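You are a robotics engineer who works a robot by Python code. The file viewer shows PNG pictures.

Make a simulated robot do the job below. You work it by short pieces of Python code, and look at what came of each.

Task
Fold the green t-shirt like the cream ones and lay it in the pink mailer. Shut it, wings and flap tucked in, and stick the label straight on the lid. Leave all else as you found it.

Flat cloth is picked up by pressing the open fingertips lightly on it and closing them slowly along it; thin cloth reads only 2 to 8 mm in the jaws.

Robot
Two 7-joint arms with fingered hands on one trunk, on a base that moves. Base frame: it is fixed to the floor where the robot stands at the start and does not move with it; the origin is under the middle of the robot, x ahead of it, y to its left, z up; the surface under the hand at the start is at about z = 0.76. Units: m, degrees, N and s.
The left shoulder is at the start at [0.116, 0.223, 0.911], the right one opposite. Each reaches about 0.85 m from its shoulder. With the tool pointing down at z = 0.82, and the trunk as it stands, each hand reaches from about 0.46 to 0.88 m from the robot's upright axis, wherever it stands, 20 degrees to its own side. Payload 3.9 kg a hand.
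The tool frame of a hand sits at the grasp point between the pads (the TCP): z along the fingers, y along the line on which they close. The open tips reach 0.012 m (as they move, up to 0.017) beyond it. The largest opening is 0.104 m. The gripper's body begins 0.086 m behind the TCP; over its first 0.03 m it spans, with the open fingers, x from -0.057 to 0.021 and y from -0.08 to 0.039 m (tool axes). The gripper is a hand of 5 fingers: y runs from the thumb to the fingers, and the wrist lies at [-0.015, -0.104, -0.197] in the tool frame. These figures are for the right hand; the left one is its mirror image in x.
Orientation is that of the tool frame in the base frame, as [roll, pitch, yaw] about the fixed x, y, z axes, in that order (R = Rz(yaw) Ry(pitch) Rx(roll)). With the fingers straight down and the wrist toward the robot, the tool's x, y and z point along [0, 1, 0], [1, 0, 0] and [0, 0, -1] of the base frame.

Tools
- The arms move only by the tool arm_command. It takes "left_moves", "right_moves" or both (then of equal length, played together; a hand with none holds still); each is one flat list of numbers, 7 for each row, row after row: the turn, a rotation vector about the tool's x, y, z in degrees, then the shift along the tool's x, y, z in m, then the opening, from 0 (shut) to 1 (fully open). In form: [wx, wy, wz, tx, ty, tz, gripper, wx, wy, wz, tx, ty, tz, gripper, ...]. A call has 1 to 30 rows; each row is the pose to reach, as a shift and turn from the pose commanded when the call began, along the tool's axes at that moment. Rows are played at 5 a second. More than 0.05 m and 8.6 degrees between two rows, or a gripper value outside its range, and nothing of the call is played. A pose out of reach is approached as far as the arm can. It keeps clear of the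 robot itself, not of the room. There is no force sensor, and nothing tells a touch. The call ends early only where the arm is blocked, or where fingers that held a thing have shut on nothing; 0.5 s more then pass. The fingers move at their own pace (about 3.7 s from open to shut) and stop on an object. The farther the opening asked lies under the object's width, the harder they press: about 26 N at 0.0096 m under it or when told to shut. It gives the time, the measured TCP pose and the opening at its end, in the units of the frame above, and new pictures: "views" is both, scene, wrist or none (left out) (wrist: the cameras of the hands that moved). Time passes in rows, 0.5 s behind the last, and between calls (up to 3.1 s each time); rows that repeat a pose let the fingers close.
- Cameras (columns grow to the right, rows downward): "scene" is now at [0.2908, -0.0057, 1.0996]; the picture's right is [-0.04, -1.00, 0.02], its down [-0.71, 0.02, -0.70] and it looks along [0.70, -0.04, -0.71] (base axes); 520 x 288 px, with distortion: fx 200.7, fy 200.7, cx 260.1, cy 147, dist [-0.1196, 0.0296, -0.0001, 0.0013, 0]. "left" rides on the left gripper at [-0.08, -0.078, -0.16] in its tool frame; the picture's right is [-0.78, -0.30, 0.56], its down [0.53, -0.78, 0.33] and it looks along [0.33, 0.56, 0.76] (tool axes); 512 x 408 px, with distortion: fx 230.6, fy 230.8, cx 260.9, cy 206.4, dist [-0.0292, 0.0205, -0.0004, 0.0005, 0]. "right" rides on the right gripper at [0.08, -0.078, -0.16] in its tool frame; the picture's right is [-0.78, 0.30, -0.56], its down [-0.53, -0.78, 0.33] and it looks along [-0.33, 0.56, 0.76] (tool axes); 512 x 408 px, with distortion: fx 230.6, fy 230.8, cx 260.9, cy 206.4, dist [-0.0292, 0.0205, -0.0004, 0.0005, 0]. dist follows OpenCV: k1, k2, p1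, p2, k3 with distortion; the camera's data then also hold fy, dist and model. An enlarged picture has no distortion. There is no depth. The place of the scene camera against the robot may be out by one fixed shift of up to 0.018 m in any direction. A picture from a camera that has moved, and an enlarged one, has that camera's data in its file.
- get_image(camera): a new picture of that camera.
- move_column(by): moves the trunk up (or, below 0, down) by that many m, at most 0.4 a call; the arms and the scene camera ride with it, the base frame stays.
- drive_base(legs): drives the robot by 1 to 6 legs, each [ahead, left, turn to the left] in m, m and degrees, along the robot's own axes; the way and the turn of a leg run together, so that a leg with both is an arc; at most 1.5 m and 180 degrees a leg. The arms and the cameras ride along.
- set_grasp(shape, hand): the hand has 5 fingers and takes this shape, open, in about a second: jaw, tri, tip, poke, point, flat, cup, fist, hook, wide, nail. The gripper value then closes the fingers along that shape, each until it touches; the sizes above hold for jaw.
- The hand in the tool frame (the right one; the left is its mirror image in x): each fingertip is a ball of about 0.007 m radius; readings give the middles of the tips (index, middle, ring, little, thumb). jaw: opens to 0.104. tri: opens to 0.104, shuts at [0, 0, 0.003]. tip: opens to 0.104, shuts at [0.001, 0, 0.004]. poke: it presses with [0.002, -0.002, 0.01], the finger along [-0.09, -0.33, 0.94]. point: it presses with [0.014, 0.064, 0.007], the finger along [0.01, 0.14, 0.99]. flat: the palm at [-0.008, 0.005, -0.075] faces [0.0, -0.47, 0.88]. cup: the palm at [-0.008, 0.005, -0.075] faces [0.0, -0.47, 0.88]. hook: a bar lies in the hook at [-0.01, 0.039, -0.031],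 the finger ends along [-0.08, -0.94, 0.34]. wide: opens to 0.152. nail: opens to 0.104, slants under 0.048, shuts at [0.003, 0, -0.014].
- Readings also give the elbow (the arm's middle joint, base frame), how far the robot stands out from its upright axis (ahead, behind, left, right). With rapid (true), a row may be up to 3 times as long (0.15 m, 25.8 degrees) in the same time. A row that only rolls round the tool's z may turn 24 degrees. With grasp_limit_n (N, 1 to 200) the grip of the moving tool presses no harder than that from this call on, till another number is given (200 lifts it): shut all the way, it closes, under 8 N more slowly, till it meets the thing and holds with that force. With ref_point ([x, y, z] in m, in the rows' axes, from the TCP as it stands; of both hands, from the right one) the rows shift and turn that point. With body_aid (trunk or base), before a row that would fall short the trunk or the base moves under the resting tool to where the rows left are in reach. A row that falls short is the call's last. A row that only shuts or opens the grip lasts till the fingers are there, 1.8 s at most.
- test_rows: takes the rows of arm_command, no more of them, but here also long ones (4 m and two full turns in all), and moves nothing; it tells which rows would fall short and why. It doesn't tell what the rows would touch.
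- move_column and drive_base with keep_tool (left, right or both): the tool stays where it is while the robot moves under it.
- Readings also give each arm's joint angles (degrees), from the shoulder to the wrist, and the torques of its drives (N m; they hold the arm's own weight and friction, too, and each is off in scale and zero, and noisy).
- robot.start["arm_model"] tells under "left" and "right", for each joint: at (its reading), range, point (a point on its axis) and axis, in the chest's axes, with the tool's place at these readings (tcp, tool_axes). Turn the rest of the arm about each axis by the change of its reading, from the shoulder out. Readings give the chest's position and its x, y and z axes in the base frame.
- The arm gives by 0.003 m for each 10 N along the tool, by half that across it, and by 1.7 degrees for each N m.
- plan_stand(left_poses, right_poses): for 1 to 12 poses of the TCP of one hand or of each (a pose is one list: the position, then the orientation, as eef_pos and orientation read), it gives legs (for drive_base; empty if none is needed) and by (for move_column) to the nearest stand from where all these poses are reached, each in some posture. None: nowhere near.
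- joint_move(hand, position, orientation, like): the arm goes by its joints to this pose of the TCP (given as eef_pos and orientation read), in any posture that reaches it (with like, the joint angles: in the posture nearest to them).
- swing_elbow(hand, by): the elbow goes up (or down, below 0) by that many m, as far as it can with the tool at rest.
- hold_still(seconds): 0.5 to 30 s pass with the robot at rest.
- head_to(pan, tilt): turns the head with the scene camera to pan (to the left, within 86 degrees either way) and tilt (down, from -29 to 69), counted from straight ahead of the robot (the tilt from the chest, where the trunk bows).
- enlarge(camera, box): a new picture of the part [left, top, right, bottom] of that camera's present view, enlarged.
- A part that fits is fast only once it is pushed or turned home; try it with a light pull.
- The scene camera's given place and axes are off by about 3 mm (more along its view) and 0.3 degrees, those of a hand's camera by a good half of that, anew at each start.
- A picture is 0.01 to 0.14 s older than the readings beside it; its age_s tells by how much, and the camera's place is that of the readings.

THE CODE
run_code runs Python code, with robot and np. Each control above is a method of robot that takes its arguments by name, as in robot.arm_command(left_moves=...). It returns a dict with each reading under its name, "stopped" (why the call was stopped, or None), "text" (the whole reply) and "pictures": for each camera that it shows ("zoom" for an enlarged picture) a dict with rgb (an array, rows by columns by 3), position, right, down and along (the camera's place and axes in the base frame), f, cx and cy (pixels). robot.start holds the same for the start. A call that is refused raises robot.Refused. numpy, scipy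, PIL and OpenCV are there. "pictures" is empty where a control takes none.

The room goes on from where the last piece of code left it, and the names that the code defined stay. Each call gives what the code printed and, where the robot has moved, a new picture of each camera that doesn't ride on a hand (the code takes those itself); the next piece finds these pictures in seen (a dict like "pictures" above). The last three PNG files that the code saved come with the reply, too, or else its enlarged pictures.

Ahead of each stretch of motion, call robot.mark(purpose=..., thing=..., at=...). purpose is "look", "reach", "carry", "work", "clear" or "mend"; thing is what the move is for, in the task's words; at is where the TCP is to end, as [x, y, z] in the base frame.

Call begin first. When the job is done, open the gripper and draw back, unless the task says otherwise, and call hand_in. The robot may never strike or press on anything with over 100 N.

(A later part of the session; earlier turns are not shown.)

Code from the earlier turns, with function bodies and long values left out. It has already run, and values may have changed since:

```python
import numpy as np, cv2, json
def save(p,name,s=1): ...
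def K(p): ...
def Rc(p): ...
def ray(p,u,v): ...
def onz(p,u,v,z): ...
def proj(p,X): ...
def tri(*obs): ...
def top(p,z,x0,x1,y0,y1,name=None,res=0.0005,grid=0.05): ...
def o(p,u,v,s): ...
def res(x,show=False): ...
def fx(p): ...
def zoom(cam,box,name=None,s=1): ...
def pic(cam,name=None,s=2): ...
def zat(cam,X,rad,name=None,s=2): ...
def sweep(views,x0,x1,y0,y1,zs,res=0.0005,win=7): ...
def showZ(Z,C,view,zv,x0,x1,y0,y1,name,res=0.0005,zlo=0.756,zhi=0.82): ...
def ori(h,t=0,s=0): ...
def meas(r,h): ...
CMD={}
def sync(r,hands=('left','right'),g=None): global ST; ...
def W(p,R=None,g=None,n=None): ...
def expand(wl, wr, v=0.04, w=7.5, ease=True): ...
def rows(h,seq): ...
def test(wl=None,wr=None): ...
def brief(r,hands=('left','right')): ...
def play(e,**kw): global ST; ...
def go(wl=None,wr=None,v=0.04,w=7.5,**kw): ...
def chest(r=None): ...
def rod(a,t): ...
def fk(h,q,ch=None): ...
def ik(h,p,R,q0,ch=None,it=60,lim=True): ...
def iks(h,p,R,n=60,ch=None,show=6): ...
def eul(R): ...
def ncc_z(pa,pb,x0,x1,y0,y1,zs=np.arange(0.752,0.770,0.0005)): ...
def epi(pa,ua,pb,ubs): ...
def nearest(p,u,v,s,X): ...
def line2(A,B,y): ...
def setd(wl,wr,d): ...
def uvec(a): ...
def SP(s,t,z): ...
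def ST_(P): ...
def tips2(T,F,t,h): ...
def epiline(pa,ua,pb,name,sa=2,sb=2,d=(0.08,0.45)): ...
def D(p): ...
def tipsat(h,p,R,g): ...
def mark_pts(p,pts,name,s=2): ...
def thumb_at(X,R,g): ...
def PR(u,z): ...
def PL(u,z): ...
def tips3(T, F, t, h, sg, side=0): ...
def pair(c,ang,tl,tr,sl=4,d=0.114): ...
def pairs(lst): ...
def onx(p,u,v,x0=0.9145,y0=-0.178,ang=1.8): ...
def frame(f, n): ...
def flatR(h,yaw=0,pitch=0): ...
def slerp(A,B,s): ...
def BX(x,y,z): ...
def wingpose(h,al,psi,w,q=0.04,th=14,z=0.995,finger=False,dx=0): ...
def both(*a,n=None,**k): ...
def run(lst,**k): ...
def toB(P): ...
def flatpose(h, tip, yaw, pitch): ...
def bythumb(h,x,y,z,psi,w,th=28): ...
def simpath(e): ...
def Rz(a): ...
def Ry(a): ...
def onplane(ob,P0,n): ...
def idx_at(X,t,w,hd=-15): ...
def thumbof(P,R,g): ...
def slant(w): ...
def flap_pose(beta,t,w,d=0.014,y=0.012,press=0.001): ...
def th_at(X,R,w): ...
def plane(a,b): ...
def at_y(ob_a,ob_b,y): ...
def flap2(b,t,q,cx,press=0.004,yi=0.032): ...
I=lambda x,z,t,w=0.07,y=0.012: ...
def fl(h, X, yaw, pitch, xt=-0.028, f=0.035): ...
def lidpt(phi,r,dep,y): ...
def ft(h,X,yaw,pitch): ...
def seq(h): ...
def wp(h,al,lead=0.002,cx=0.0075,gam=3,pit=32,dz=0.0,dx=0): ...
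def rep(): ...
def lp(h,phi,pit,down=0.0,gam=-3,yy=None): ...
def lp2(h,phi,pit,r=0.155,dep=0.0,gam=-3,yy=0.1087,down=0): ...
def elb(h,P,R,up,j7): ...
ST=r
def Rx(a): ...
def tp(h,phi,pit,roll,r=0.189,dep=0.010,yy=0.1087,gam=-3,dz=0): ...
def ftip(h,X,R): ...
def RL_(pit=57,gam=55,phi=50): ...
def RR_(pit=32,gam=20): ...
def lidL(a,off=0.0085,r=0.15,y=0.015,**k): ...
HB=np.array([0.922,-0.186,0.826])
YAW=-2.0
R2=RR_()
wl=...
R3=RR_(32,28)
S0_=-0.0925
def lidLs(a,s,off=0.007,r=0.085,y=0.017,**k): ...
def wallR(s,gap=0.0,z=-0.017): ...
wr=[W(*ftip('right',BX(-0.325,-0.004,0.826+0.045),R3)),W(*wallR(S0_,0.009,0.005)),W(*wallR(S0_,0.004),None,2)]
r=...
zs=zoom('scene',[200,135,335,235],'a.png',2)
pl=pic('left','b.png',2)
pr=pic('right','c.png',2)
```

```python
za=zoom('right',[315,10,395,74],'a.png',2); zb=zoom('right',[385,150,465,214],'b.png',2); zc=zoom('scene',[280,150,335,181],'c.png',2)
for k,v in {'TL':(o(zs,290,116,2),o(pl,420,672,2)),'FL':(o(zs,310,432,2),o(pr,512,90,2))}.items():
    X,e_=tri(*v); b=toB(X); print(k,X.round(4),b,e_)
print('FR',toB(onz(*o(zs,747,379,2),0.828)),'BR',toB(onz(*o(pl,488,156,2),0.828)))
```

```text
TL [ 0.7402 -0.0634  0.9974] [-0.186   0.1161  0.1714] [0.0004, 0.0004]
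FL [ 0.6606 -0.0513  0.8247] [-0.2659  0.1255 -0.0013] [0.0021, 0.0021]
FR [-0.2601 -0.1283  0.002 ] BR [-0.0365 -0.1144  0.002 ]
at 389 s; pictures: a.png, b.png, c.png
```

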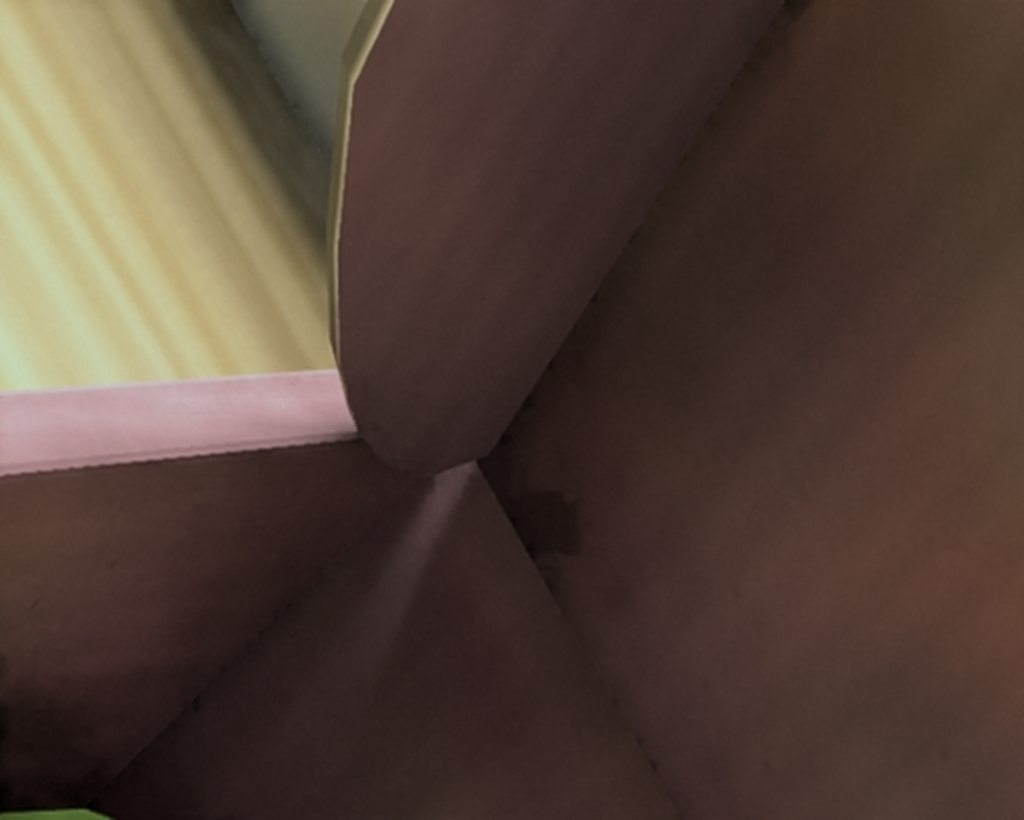

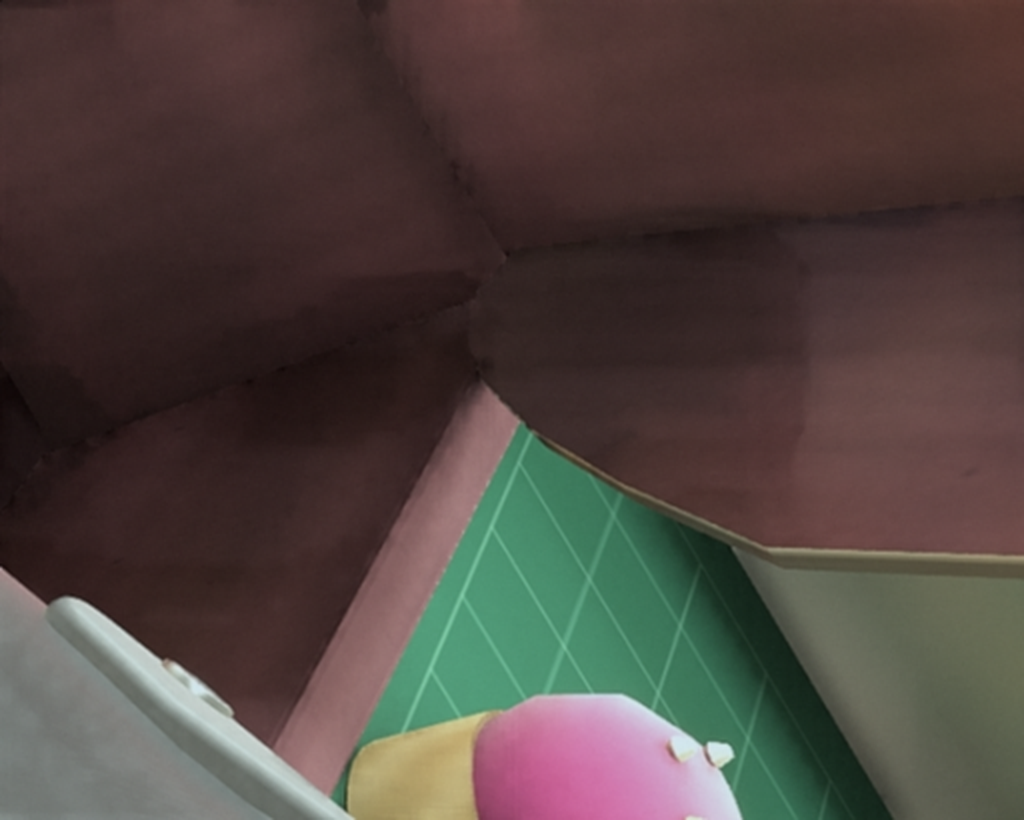

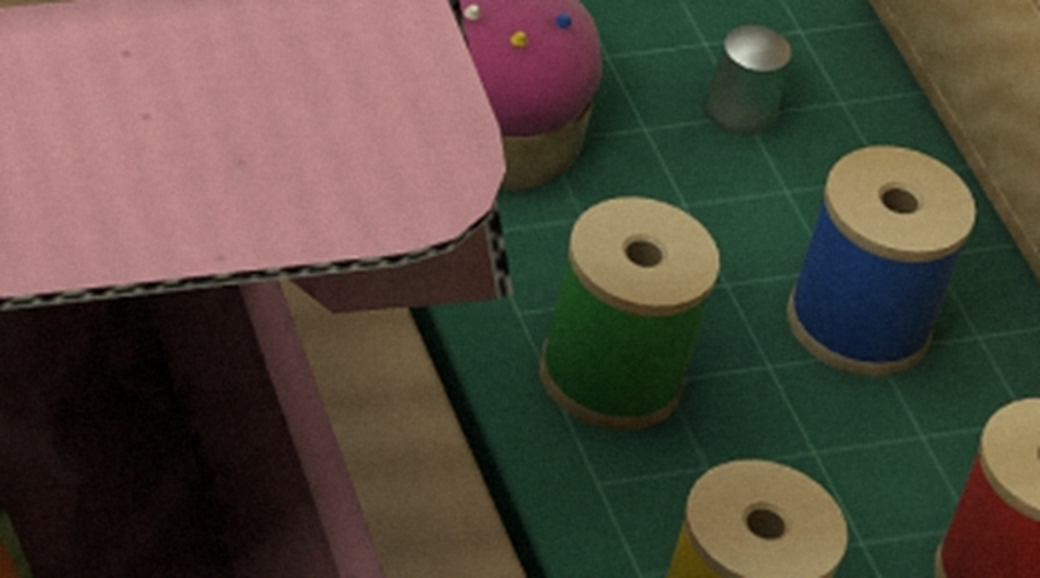

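```python
HB0=HB.copy(); HB=BX(-0.040,0.002,0.826); YAW=-0.8; print(HB)
def LF(phi):
    a=np.radians(phi); er=-uvec(YAW)*np.cos(a)+np.array([0,0,np.sin(a)]); en=uvec(YAW)*np.sin(a)+np.array([0,0,np.cos(a)]); return er,uvec(YAW+90),en
def LP(phi,r,y,n): er,ey,en=LF(phi); return BX(0,0,0.826)+r*er+y*ey+n*en
def toL(P,phi): er,ey,en=LF(phi); d=np.array(P)-BX(0,0,0.826); return np.round([d@er,d@ey,d@en],4)
WL=0.09
def RJ(phi,tilt=24.5,az=35):
    er,ey,en=LF(phi); t,a=np.radians([tilt,az]); hd=-er*np.sin(a)-ey*np.cos(a)
    y=hd*np.cos(t)+en*np.sin(t); z=hd*np.sin(t)-en*np.cos(t); return np.stack([np.cross(y,z),y,z],1)
def Lthumb(phi,ph_h,y=0.116,n=-0.035,r=0.148): return th_at(LP(phi,r,y,n),RJ(ph_h),WL)
def jtips(P,R,w): return [P+R@np.array(v) for v in ([-0.006,w/2+0.0063,0.0038],[0.011,w/2+0.0068,0.004],[0.028,w/2+0.0075,0],[0.043,w/2+0.006,-0.016],[0,-w/2-0.008,0.0026])]
R4=RR_(28,76)
def Rwing(phi,y=-0.116,n=-0.033,r=0.148): return ftip('right',LP(phi,r,y,n),R4)
for a,b in [(57,47),(45,41),(35,34),(24,24)]:
    P,R,g=Lthumb(a,b); print(a,[toL(t,a).round(3).tolist() for t in jtips(P,R,WL)])
pre=Lthumb(57,47,y=0.150,n=0.005)
R0=CMD['left'][1]; p0=CMD['left'][0]
wl=[W(p0+[0.016,0.002,0.022],None,None,3),W(pre[0]+[0.0,0,0.012],pre[1])]
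R0=CMD['right'][1]
wr=[W(CMD['right'][0]+[-0.006,0,0.002],None,None,3),W(*ftip('right',BX(-0.25,-0.11,0.826+0.035),slerp(R0,R4,0.4)))]
wl+=[W(None),W(None)]; wr+=[W(*ftip('right',BX(-0.20,-0.165,0.826+0.06),slerp(R0,R4,0.8))),W(*Rwing(57,y=-0.160))]
e=expand(wl,wr,w=8.4); print(len(e['left']))
for p,R_,g_ in e['left'][2::2][:5]: print('L',[toL(p+R_@np.array(t),57).round(3).tolist() for t in ST['left_fingertips']])
print('Ljaw',[toL(t,57).round(3).tolist() for t in jtips(e['left'][-1][0],pre[1],0.104)])
for p,R_,g_ in e['right'][2::2]: print('R',np.round([toB(p+R_@np.array(t)) for t in ST['right_fingertips']],3)[[0,1,3,4]].tolist())
FLs=wl+[W(*Lthumb(57,47)),W(*Lthumb(35,34)),W(*Lthumb(24,24))]; FRs=wr+[W(*Rwing(57)),W(*Rwing(35)),W(*Rwing(24))]
simpath(expand(FLs,FRs,w=8.4)); test(FLs,FRs)
```

```text
[ 0.8821 -0.1826  0.826 ]
57 [[0.106, 0.034, 0.015], [0.092, 0.044, 0.018], [0.08, 0.054, 0.024], [0.075, 0.07, 0.039], [0.148, 0.116, -0.035]]
45 [[0.101, 0.034, 0.01], [0.087, 0.044, 0.012], [0.074, 0.054, 0.016], [0.067, 0.07, 0.031], [0.148, 0.116, -0.035]]
35 [[0.099, 0.034, 0.008], [0.085, 0.044, 0.008], [0.071, 0.054, 0.012], [0.064, 0.07, 0.026], [0.148, 0.116, -0.035]]
24 [[0.098, 0.034, 0.007], [0.084, 0.044, 0.007], [0.071, 0.054, 0.011], [0.063, 0.07, 0.025], [0.148, 0.116, -0.035]]
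13
L [[0.114, 0.005, 0.009], [0.092, 0.018, 0.011], [0.09, 0.042, 0.014], [0.099, 0.073, 0.025], [0.17, 0.008, 0.005]]
L [[0.113, 0.021, 0.061], [0.089, 0.029, 0.062], [0.082, 0.052, 0.063], [0.085, 0.086, 0.071], [0.167, 0.034, 0.054]]
L [[0.112, 0.04, 0.112], [0.087, 0.044, 0.114], [0.075, 0.065, 0.112], [0.072, 0.099, 0.117], [0.162, 0.063, 0.103]]
L [[0.112, 0.04, 0.112], [0.087, 0.044, 0.114], [0.075, 0.065, 0.112], [0.072, 0.099, 0.117], [0.162, 0.063, 0.103]]
L [[0.112, 0.04, 0.112], [0.087, 0.044, 0.114], [0.075, 0.065, 0.112], [0.072, 0.099, 0.117], [0.162, 0.063, 0.103]]
Ljaw [[0.113, 0.063, 0.065], [0.099, 0.072, 0.068], [0.087, 0.083, 0.074], [0.082, 0.098, 0.089], [0.161, 0.155, 0.008]]
R [[-0.255, 0.022, -0.008], [-0.236, 0.006, -0.016], [-0.242, -0.047, 0.006], [-0.301, 0.031, 0.016]]
R [[-0.263, -0.04, 0.017], [-0.242, -0.051, 0.009], [-0.239, -0.105, 0.03], [-0.311, -0.039, 0.041]]
R [[-0.273, -0.103, 0.042], [-0.251, -0.111, 0.034], [-0.238, -0.164, 0.054], [-0.321, -0.11, 0.065]]
R [[-0.24, -0.144, 0.058], [-0.216, -0.146, 0.05], [-0.192, -0.195, 0.071], [-0.285, -0.162, 0.081]]
R [[-0.194, -0.166, 0.082], [-0.17, -0.164, 0.074], [-0.138, -0.208, 0.094], [-0.235, -0.192, 0.104]]
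R [[-0.132, -0.165, 0.112], [-0.109, -0.161, 0.105], [-0.072, -0.202, 0.125], [-0.17, -0.196, 0.134]]
left [ 72.  22. -70.  69.  83. -79.  20.] [0.578 0.192 1.112] 0.0
left [ 73.  21. -66.  61.  88. -78.  10.] [0.58  0.19  1.118] 0.0
left [ 76.  14. -55.  26. 101. -79. -24.] [0.589 0.149 1.133] 0.0001
left [ 76.  14. -55.  26. 101. -79. -24.] [0.589 0.149 1.133] 0.0001
left [ 76.  14. -55.  26. 101. -79. -24.] [0.589 0.149 1.133] 0.0001
left [ 62.  24. -57.  58.  96. -64. -11.] [0.558 0.207 1.069] 0.0
left [ 53.  32. -59.  78.  84. -46. -10.] [0.521 0.255 1.035] 0.0
left [ 53.  32. -59.  78.  84. -46. -10.] [0.521 0.255 1.035] 0.0
right [  67.   41. -106.  122.   25.  -57.   67.] [ 0.408 -0.544  1.096] 0.0001
right [  71.   49. -109.  124.   29.  -49.   59.] [ 0.382 -0.575  1.123] 0.0001
right [  95.   66. -128.  120.   69.  -25.    7.] [ 0.309 -0.622  1.204] 0.0
right [  92.   62. -117.   90.  128.  -43.  -69.] [ 0.336 -0.612  1.2  ] 0.0
right [  90.   42. -109.   56.  139.  -65.  -85.] [ 0.43  -0.55   1.193] 0.0001
right [  89.   43. -110.   66.  137.  -56.  -80.] [ 0.426 -0.553  1.19 ] 0.0
right [  83.   44. -111.   69.  136.  -51.  -82.] [ 0.416 -0.56   1.167] 0.0
right [  83.   44. -111.   69.  136.  -51.  -82.] [ 0.416 -0.56   1.167] 0.0
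every row is in reach
left fingertips at the last pose, as now bent (base frame): [[0.825, -0.177, 0.913], [0.85, -0.171, 0.899], [0.859, -0.151, 0.892], [0.864, -0.118, 0.894], [0.783, -0.154, 0.933]]
right fingertips at the last pose, as now bent (base frame): [[0.707, -0.302, 0.862], [0.732, -0.298, 0.856], [0.75, -0.312, 0.859], [0.766, -0.339, 0.874], [0.67, -0.332, 0.884]]
at 389 s; pictures: scene
```

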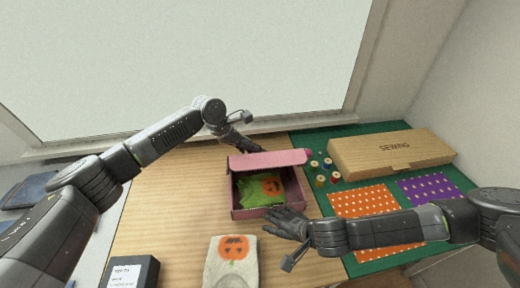

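```python
pre=Lthumb(57,43,y=0.148,n=-0.008)
wl[1]=W(pre[0],pre[1])
e=expand(wl,wr,w=8.4)
robot.mark(purpose='mend',thing='wings of the pink mailer',at=wr[-1][0].tolist())
r=play(e)
if not r['stopped']:
    r=robot.set_grasp(shape='jaw',hand='left'); ST=r; CMD['left'][2]=1.0; print(r['stopped'],r['left_fingertips'],r['left_eef_pos'])
zs=zoom('scene',[200,125,335,225],'a.png',2); pl=pic('left','b.png',2); pr=pic('right','c.png',2)
```

```text
left pos [ 0.8333 -0.073   0.9451] err mm [ 0.6 -0.5 -0. ] ang err 0.3 w 0.0959 q [69.4, 21.0, -54.6, 44.1, 98.6, -73.1, -17.9] elbow [0.577, 0.189, 1.103] tq [17.69, 0.81, 5.52, 3.79, 0.69, 0.4, -0.06]
right pos [ 0.7334 -0.4417  0.9128] err mm [-0.7 -0.4 -0.1] ang err 0.2 w 0.0959 q [86.8, 43.5, -101.8, 58.0, 133.3, -66.2, -82.1] elbow [0.425, -0.556, 1.184] tq [17.84, 0.16, 5.92, -1.23, 0.64, 0.28, 0.2]
t 392.0 stopped None chest [0.2026, -0.0863, 1.2076]
None [[-0.0064, 0.0613, 0.001], [0.0114, 0.0635, 0.004], [0.0278, 0.0652, -0.0015], [0.0441, 0.0592, -0.0205], [-0.0076, -0.0529, 0.0039]] [0.8339, -0.0727, 0.9445]
at 393 s; pictures: scene, a.png, b.png, c.png
```

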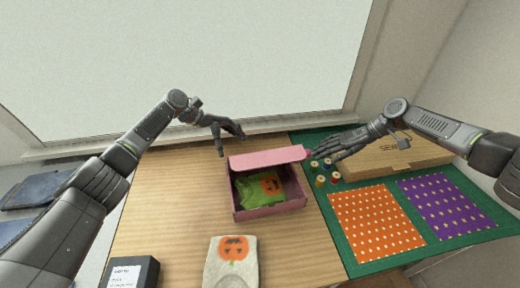

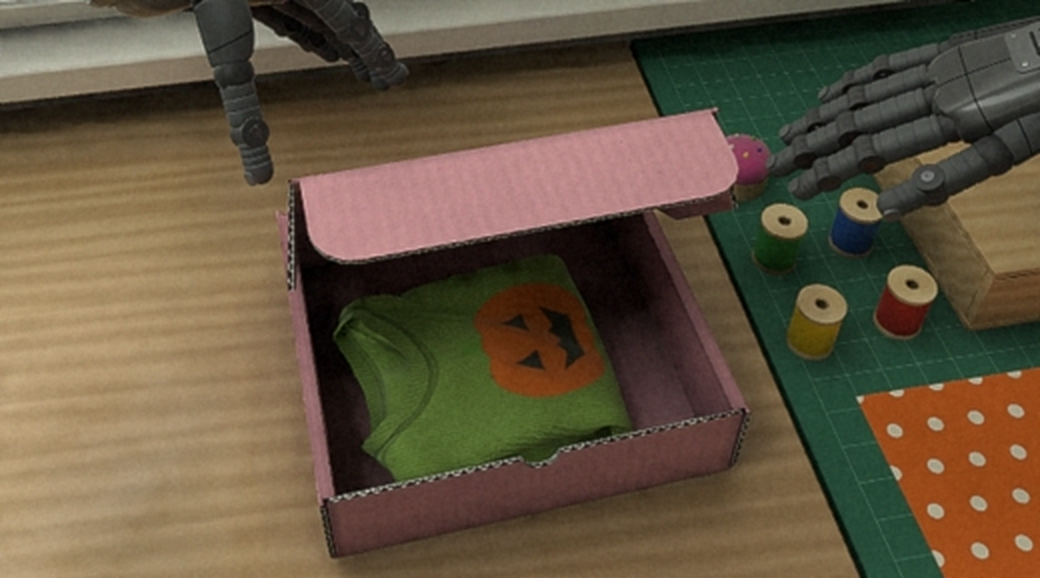

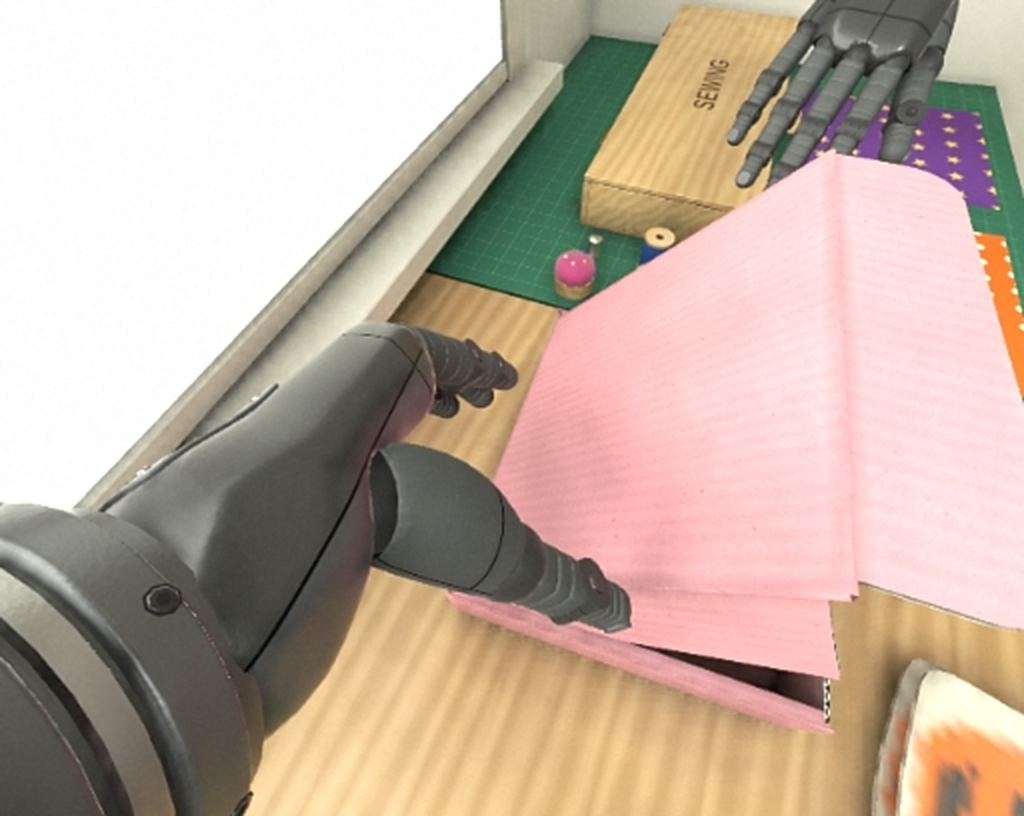

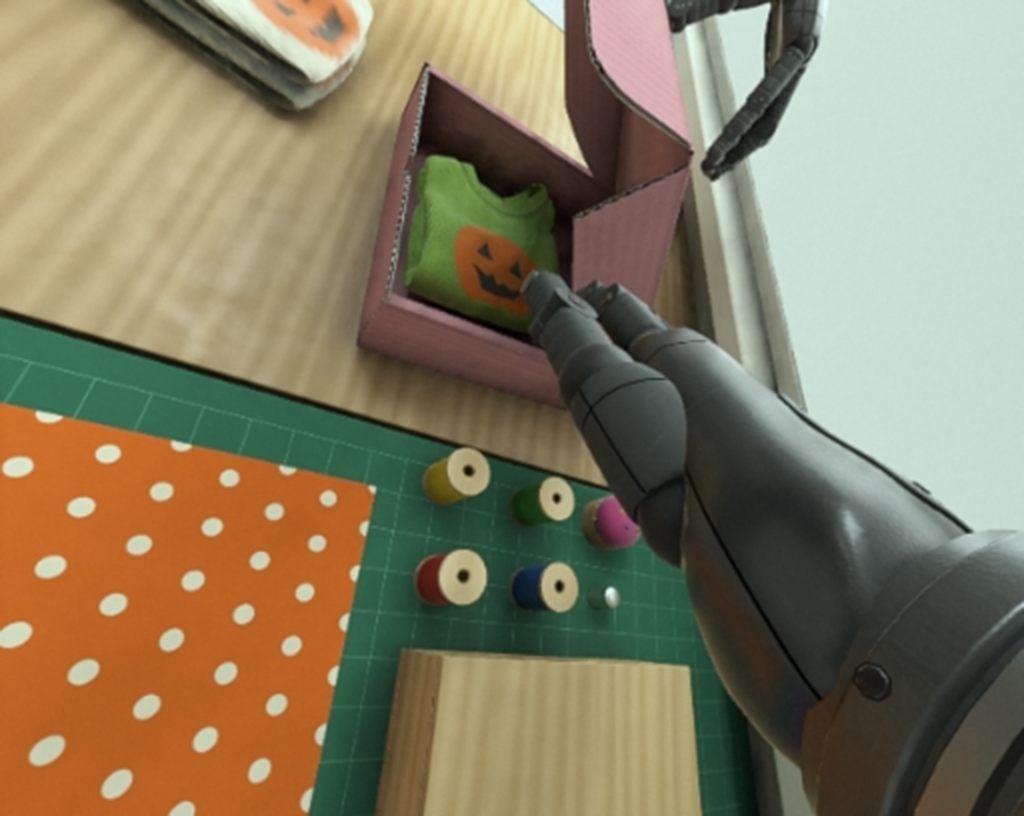

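```python
M={}
for k,v in {'TL':(o(zs,290,181,2),o(pl,852,599,2)),'TR':(o(zs,717,108,2),o(pl,833,150,2),o(pr,693,151,2)),'FL':(o(zs,321,500,2),o(pl,832,731,2),o(pr,426,64,2)),'FR':(o(zs,750,409,2),o(pr,385,302,2)),'BL':(o(zs,276,213,2),o(pl,448,596,2)),'wL':(o(zs,290,288,2),o(pl,837,678,2)),'wR':(o(zs,734,210,2),o(pr,574,216,2))}.items():
    X,e_=tri(*v); M[k]=X; print(k,X.round(4),e_)
d=M['FL']-M['FR']; y1=np.degrees(np.arctan2(d[1],d[0]))-90; d=M['TL']-M['TR']; y2=np.degrees(np.arctan2(d[1],d[0]))-90; d=M['BL']-M['FL']; y3=np.degrees(np.arctan2(d[1],d[0])); print(y1,y2,y3)
YAW=float(np.mean([y1,y2,y3])); c=(M['FL']+M['FR'])/2+uvec(YAW)*0.2235; HB=np.array([c[0],c[1],0.826]); print(HB,YAW)
for k in M: b=toB(M[k]); print(k,b,np.hypot(b[0],b[2]).round(4),np.degrees(np.arctan2(b[2],-b[0])).round(1))
```

```text
TL [ 0.7377 -0.0627  0.9959] [0.0019, 0.0019]
TR [ 0.7587 -0.2915  0.9962] [0.0014, 0.002, 0.0008]
FL [ 0.6553 -0.0591  0.8278] [0.0017, 0.0023, 0.001]
FR [ 0.6772 -0.3126  0.829 ] [0.0002, 0.0002]
BL [ 0.8742 -0.0373  0.8283] [0.0019, 0.0019]
wL [ 0.7128 -0.0559  0.943 ] [0.002, 0.002]
wR [ 0.7336 -0.3023  0.9433] [0.0005, 0.0005]
4.929349044234755 5.250627108120838 5.693048280476537
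[ 0.8888 -0.1652  0.826 ] 5.291008144277376
TL [-0.141   0.116   0.1699] 0.2208 50.3
TR [-0.1412 -0.1138  0.1702] 0.2211 50.3
FL [-0.2227  0.1272  0.0018] 0.2227 0.5
FR [-0.2243 -0.1272  0.003 ] 0.2243 0.8
BL [-0.0027  0.1288  0.0023] 0.0035 40.4
wL [-0.1652  0.1251  0.117 ] 0.2024 35.3
wR [-0.1672 -0.1221  0.1173] 0.2042 35.1
at 393 s; pictures: none, as the robot has not moved
```

```python
R4=RR_(28,73)
wl=[W(*Lthumb(50.3,44,y=0.140,n=-0.022),3),W(*Lthumb(50.3,45,y=0.130,n=-0.034),2),W(*Lthumb(50.3,46,y=0.113,n=-0.034),4)]
wr=[W(*Rwing(50.3,y=-0.148),None,3),W(*Rwing(50.3,y=-0.130),None,2),W(*Rwing(50.3,y=-0.111),None,4)]
robot.mark(purpose='work',thing='wings of the pink mailer',at=wr[-1][0].tolist())
r=go(wl,wr)
def repL(phi):
    for h in ('left','right'):
        pm,Rm=meas(ST,h); print(h,[toL(pm+Rm@np.array(t),phi).round(3).tolist() for t in ST[h+'_fingertips']])
repL(50.3)
zs=zoom('scene',[200,125,335,225],'a.png',2); pl=pic('left','b.png',2); pr=pic('right','c.png',2)
```

```text
left pos [ 0.7988 -0.0965  0.914 ] err mm [ 0.9  2.5 -1.6] ang err 0.4 w 0.089 q [62.8, 25.5, -57.4, 59.6, 95.8, -64.5, -3.2] elbow [0.559, 0.216, 1.072] tq [16.51, -1.87, 6.74, 4.79, 1.1, 1.1, 0.24]
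right pos [ 0.7484 -0.3911  0.8995] err mm [ 0.8 -2.2 -0. ] ang err 0.6 w 0.0959 q [84.7, 38.0, -100.1, 57.3, 131.6, -64.2, -80.5] elbow [0.447, -0.534, 1.173] tq [18.27, -1.76, 5.97, 1.05, 1.21, 0.11, 0.14]
t 395.3 stopped None chest [0.2028, -0.0857, 1.2068]
left [[0.099, 0.033, 0.011], [0.085, 0.043, 0.013], [0.073, 0.054, 0.018], [0.065, 0.068, 0.033], [0.146, 0.12, -0.035]]
right [[0.168, -0.118, -0.046], [0.146, -0.116, -0.031], [0.14, -0.128, -0.014], [0.14, -0.158, 0.006], [0.21, -0.146, -0.063]]
at 396 s; pictures: scene, a.png, b.png, c.png
```

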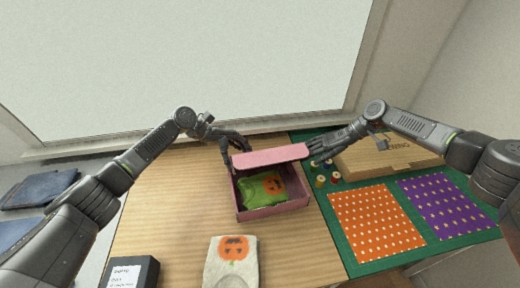

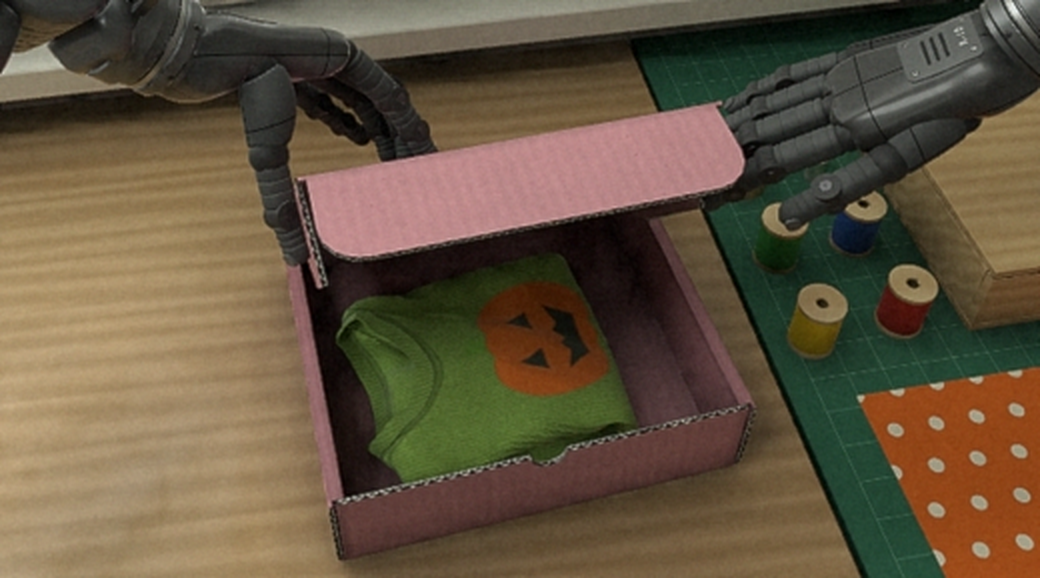

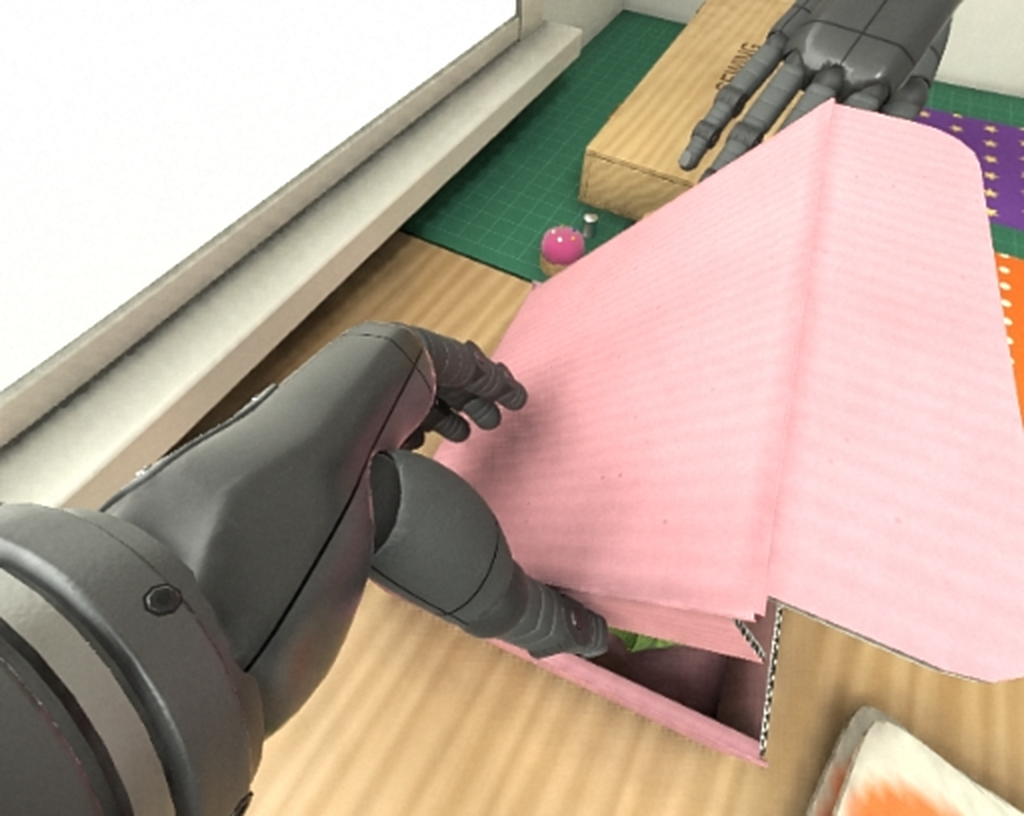

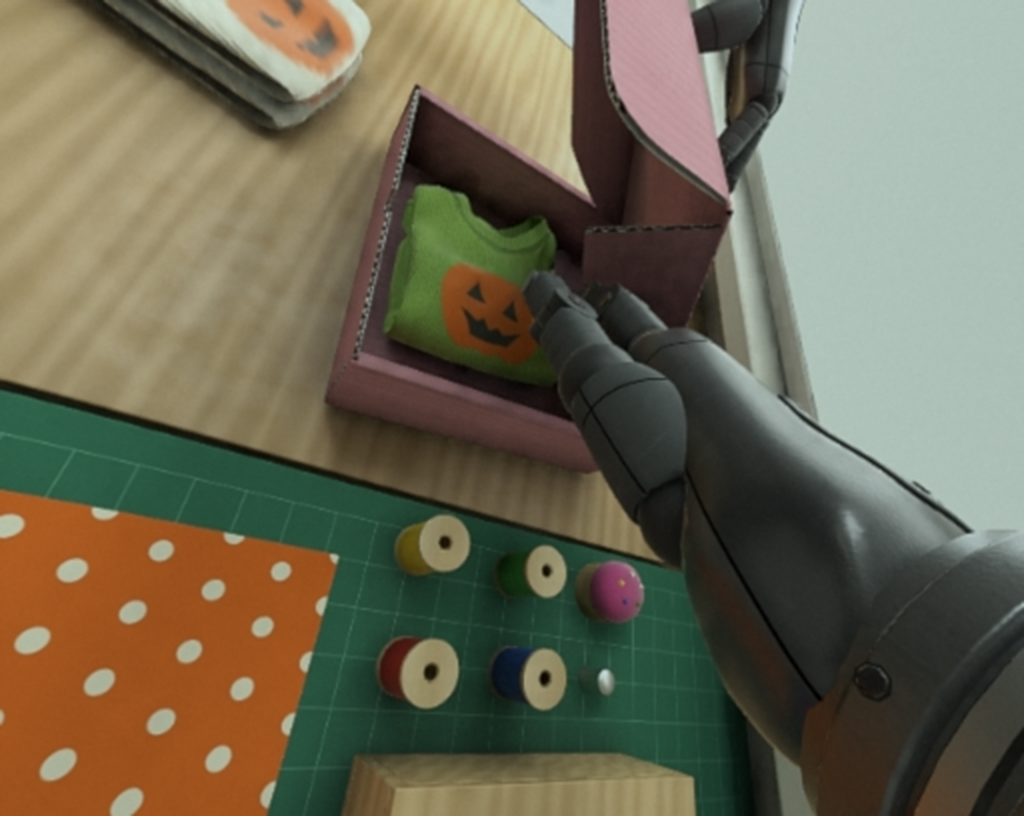

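```python
st=[(44,42),(37,37),(30,31),(23,24)]
wl=[W(*Lthumb(a,b,y=0.113,n=-0.034),2) for a,b in st]; wr=[W(*Rwing(a,y=-0.111),None,2) for a,b in st]
robot.mark(purpose='work',thing='lid of the pink mailer',at=wl[-1][0].tolist())
r=go(wl,wr); repL(24)
zs=zoom('scene',[200,135,335,235],'a.png',2); pl=pic('left','b.png',2); pr=pic('right','c.png',2)
```

```text
left pos [ 0.7685 -0.1013  0.8649] err mm [1.  0.5 1.1] ang err 0.1 w 0.0876 q [51.5, 34.3, -60.7, 83.5, 75.6, -42.5, 2.4] elbow [0.516, 0.267, 1.036] tq [12.81, 0.61, 6.06, 3.91, 0.13, 0.9, 0.11]
right pos [ 0.7185 -0.393   0.8336] err mm [-0.1 -1.4 -0.6] ang err 0.4 w 0.0959 q [77.9, 40.2, -100.8, 60.6, 131.0, -57.8, -84.1] elbow [0.432, -0.542, 1.144] tq [17.6, -0.09, 6.45, 0.83, 1.11, 0.1, 0.08]
t 398.3 stopped None chest [0.2016, -0.0857, 1.2076]
left [[0.097, 0.031, 0.006], [0.083, 0.04, 0.007], [0.07, 0.052, 0.012], [0.061, 0.066, 0.026], [0.147, 0.113, -0.034]]
right [[0.172, -0.117, -0.04], [0.148, -0.111, -0.031], [0.132, -0.127, -0.024], [0.124, -0.156, -0.005], [0.216, -0.145, -0.036]]
at 398 s; pictures: scene, a.png, b.png, c.png
```

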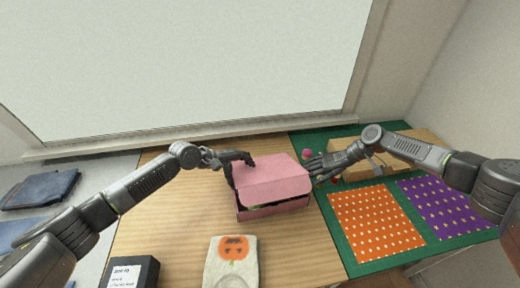

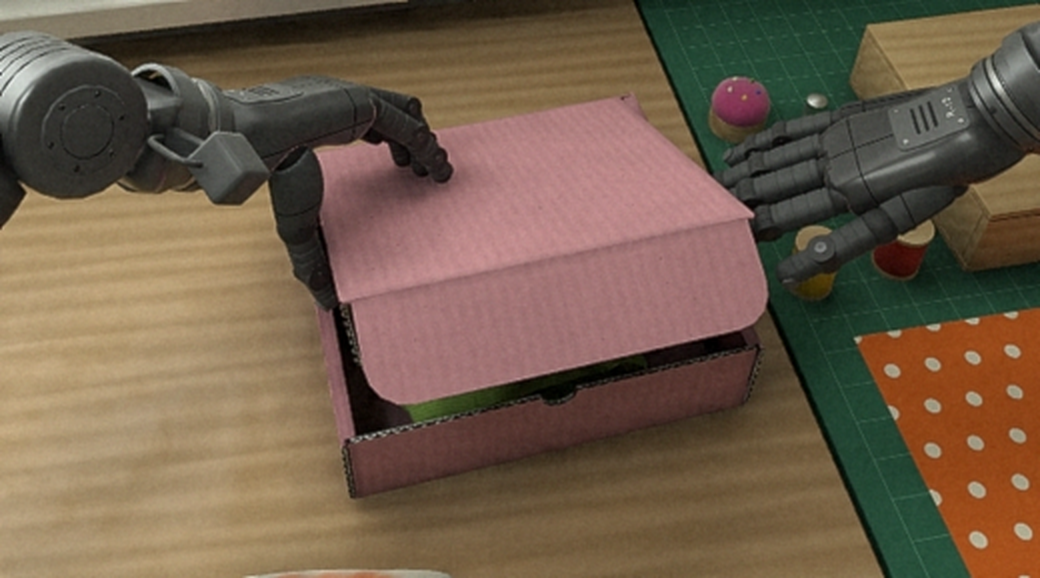

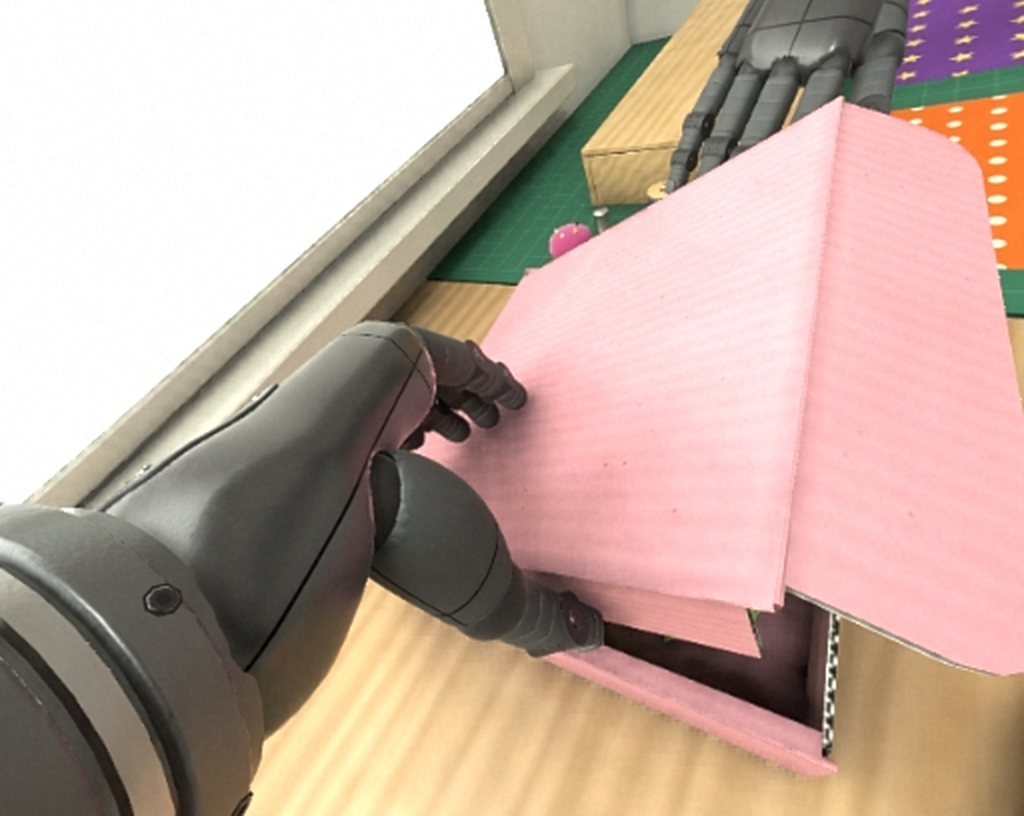

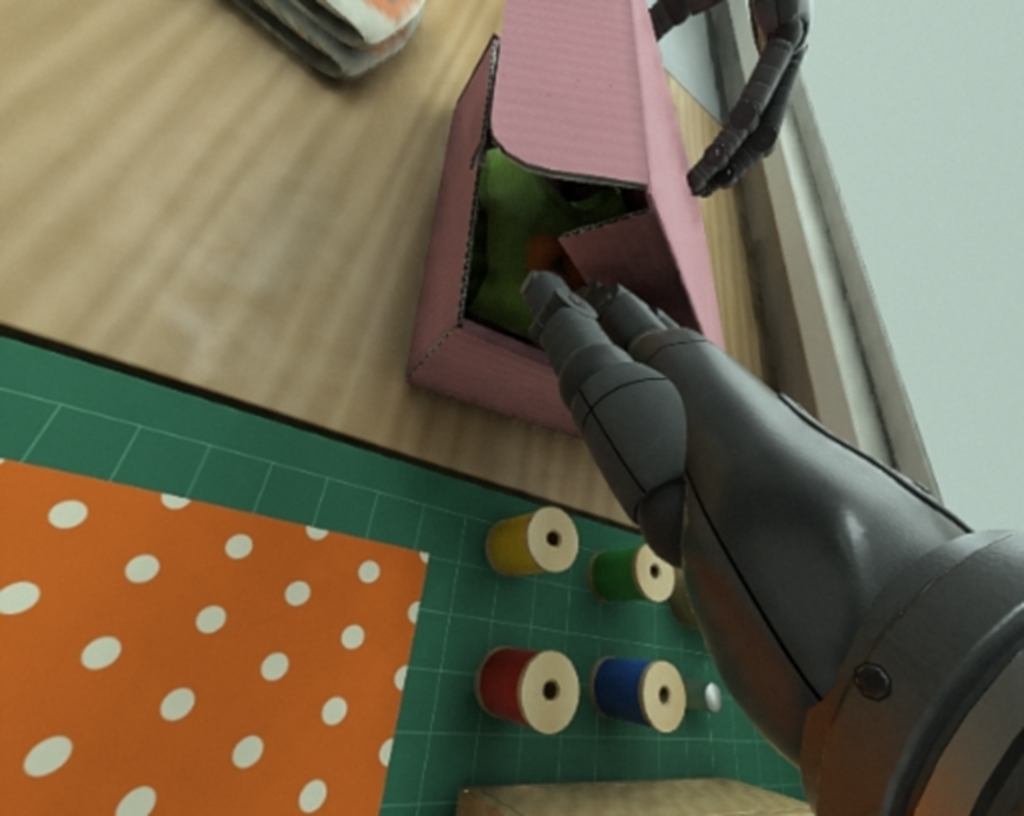

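```python
M={}
for k,v in {'TL':(o(zs,340,302,2),o(pl,781,610,2)),'TR':(o(zs,753,217,2),o(pl,840,97,2),o(pr,650,207,2)),'FL':(o(zs,343,441,2),o(pl,836,770,2),o(pr,497,35,2)),'FR':(o(zs,765,346,2),o(pr,461,322,2)),'BR':(o(zs,634,93,2),o(pl,526,270,2))}.items():
    X,e_=tri(*v); M[k]=X; print(k,X.round(4),toB(X),e_)
d=M['FL']-M['FR']; y1=np.degrees(np.arctan2(d[1],d[0]))-90; d=M['TL']-M['TR']; y2=np.degrees(np.arctan2(d[1],d[0]))-90; d=M['BR']-M['FR']; y3=np.degrees(np.arctan2(d[1],d[0])); print(y1,y2,y3)
YAW=float(np.mean([y1,y2,y3])); c=(M['FL']+M['FR'])/2+uvec(YAW)*0.2235; HB=np.array([c[0],c[1],0.826]); print(HB,YAW)
for k in M: b=toB(M[k]); print(k,b,np.hypot(b[0],b[2]).round(4),np.degrees(np.arctan2(b[2],-b[0])).round(1))
E=toB(at_y((o(zs,410,403,2),o(zs,745,329,2)),(o(pr,504,5,2),o(pr,493,135,2)),0.0)); print('edge',E)
repL(24)
```

```text
TL [ 0.6761 -0.0777  0.9246] [-0.2037  0.1068  0.0986] [0.0016, 0.0016]
TR [ 0.7034 -0.3087  0.9206] [-0.1979 -0.1258  0.0946] [0.0007, 0.0011, 0.0009]
FL [ 0.6524 -0.0696  0.8285] [-0.2266  0.117   0.0025] [0.0019, 0.0034, 0.002]
FR [ 0.6768 -0.3215  0.8326] [-0.2255 -0.136   0.0066] [0.0009, 0.0009]
BR [ 0.9072 -0.3016  0.8198] [ 0.0058 -0.1375 -0.0062] [0.0003, 0.0003]
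5.548169695862782 6.723548551081876 4.933383240339015
[ 0.887  -0.1732  0.826 ] 5.735033829094558
TL [-0.2003  0.1161  0.0986] 0.2233 26.2
TR [-0.1962 -0.1165  0.0946] 0.2178 25.7
FL [-0.2231  0.1265  0.0025] 0.2231 0.6
FR [-0.2239 -0.1265  0.0066] 0.224 1.7
BR [ 0.0073 -0.1297 -0.0062] 0.0096 -139.7
edge [-0.2508  0.      0.0751]
left [[0.094, 0.04, 0.008], [0.08, 0.049, 0.008], [0.067, 0.06, 0.013], [0.058, 0.074, 0.027], [0.144, 0.122, -0.033]]
right [[0.17, -0.108, -0.039], [0.147, -0.102, -0.03], [0.13, -0.119, -0.023], [0.122, -0.148, -0.004], [0.215, -0.136, -0.036]]
at 398 s; pictures: none, as the robot has not moved
```

```python
p,R,g=CMD['left']; I0=toL(p+R@np.array([-0.006,WL/2+0.0063,0.0038]),25.5); print(I0)
def Ltop(phi,tilt=2,w=0.10,ph_h=None,dn=0.0,roll=0.003):
    R=RJ(phi if ph_h is None else ph_h,tilt,35); X=LP(phi,I0[0]-roll*0.57,I0[1]-roll*0.82,I0[2]+dn)
    return X-R@np.array([-0.006,w/2+0.0058,0.003]),R,w/0.104
def flapR(phi,sl,q=0.042,off=0.0085,y=0.045,R=None):
    C=LP(phi,0.219,y,0); s=np.radians(sl); d=-uvec(YAW)*np.cos(s)-np.array([0,0,np.sin(s)]); n=-uvec(YAW)*np.sin(s)+np.array([0,0,np.cos(s)])
    return ftip('right',C+q*d+off*n,R2 if R is None else R)
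R2=RR_(34,18); R0=CMD['right'][1]
wl=[W(*Ltop(25,20,0.098,roll=0.0005),2),W(*Ltop(24.5,10,0.10,roll=0.002),3),W(*Ltop(24.5,2,0.10),3),W(None),W(None)]
wr=[W(*Rwing(24,y=-0.135),None,2),W(*ftip('right',BX(-0.215,-0.165,0.826+0.07),slerp(R0,R2,0.3))),W(*ftip('right',BX(-0.272,-0.10,0.826+0.112),slerp(R0,R2,0.65))),W(*flapR(24.5,24,off=0.035,y=0.03)),W(*flapR(24.5,24,off=0.016),None,2)]
e=expand(wl,wr,w=8.4); print(len(e['left']))
for p,R_,g_ in e['right'][1::2]: print('R',np.round([toB(p+R_@np.array(t)) for t in ST['right_fingertips']],3)[[0,1,2,3]].tolist())
for p,R_,g_ in e['left'][1:9:2]: print('L',[toL(t,24.5).round(3).tolist() for t in jtips(p,R_,g_*0.104)])
robot.mark(purpose='reach',thing='flap of the pink mailer',at=wr[-1][0].tolist())
r=play(e); repL(24.5)
zs=zoom('scene',[200,135,335,235],'a.png',2); pl=pic('left','b.png',2); pr=pic('right','c.png',2)
```

```text
[0.0951 0.0398 0.0043]
16
R [[-0.173, -0.139, 0.036], [-0.148, -0.133, 0.035], [-0.13, -0.15, 0.035], [-0.115, -0.179, 0.048]]
R [[-0.217, -0.153, 0.063], [-0.192, -0.152, 0.061], [-0.177, -0.172, 0.062], [-0.167, -0.203, 0.076]]
R [[-0.252, -0.143, 0.087], [-0.227, -0.146, 0.085], [-0.216, -0.168, 0.086], [-0.212, -0.2, 0.1]]
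R [[-0.28, -0.106, 0.108], [-0.255, -0.114, 0.106], [-0.248, -0.138, 0.107], [-0.249, -0.17, 0.121]]
R [[-0.288, -0.061, 0.118], [-0.265, -0.072, 0.115], [-0.262, -0.097, 0.116], [-0.267, -0.128, 0.131]]
R [[-0.278, -0.006, 0.115], [-0.257, -0.02, 0.113], [-0.256, -0.045, 0.114], [-0.266, -0.075, 0.129]]
R [[-0.269, 0.048, 0.113], [-0.25, 0.031, 0.11], [-0.253, 0.006, 0.112], [-0.266, -0.022, 0.127]]
R [[-0.261, 0.063, 0.096], [-0.242, 0.046, 0.093], [-0.245, 0.021, 0.094], [-0.258, -0.007, 0.11]]
L [[0.094, 0.039, 0.004], [0.08, 0.048, 0.004], [0.067, 0.058, 0.008], [0.058, 0.073, 0.023], [0.15, 0.129, -0.032]]
L [[0.094, 0.038, 0.004], [0.08, 0.047, 0.004], [0.066, 0.057, 0.008], [0.056, 0.07, 0.023], [0.152, 0.132, -0.021]]
L [[0.093, 0.037, 0.004], [0.079, 0.047, 0.004], [0.065, 0.056, 0.008], [0.055, 0.068, 0.023], [0.154, 0.134, -0.011]]
L [[0.093, 0.037, 0.004], [0.079, 0.046, 0.003], [0.065, 0.056, 0.007], [0.054, 0.066, 0.023], [0.154, 0.134, -0.003]]
left pos [ 0.773  -0.0989  0.8827] err mm [ 1.6 -1.1  1.9] ang err 0.5 w 0.0952 q [65.0, 23.7, -64.9, 65.6, 83.4, -67.8, -1.9] elbow [0.565, 0.204, 1.08] tq [14.2, 1.33, 5.28, 2.83, 0.1, -0.15, -0.03]
right pos [ 0.5366 -0.1871  0.9063] err mm [ 0.1 -0.5 -0. ] ang err 0.3 w 0.0959 q [88.4, 36.5, -108.9, 133.9, 42.9, -67.2, 77.3] elbow [0.453, -0.529, 1.188] tq [13.56, 1.15, 5.91, 1.48, -0.84, 0.38, 0.12]
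t 402.2 stopped None chest [0.2019, -0.0853, 1.2072]
left [[0.092, 0.035, 0.007], [0.078, 0.045, 0.006], [0.064, 0.053, 0.011], [0.053, 0.065, 0.029], [0.152, 0.133, 0.003]]
right [[0.277, 0.062, -0.021], [0.26, 0.043, -0.026], [0.262, 0.021, -0.016], [0.28, -0.008, -0.007], [0.327, 0.079, -0.016]]
at 402 s; pictures: scene, a.png, b.png, c.png
```

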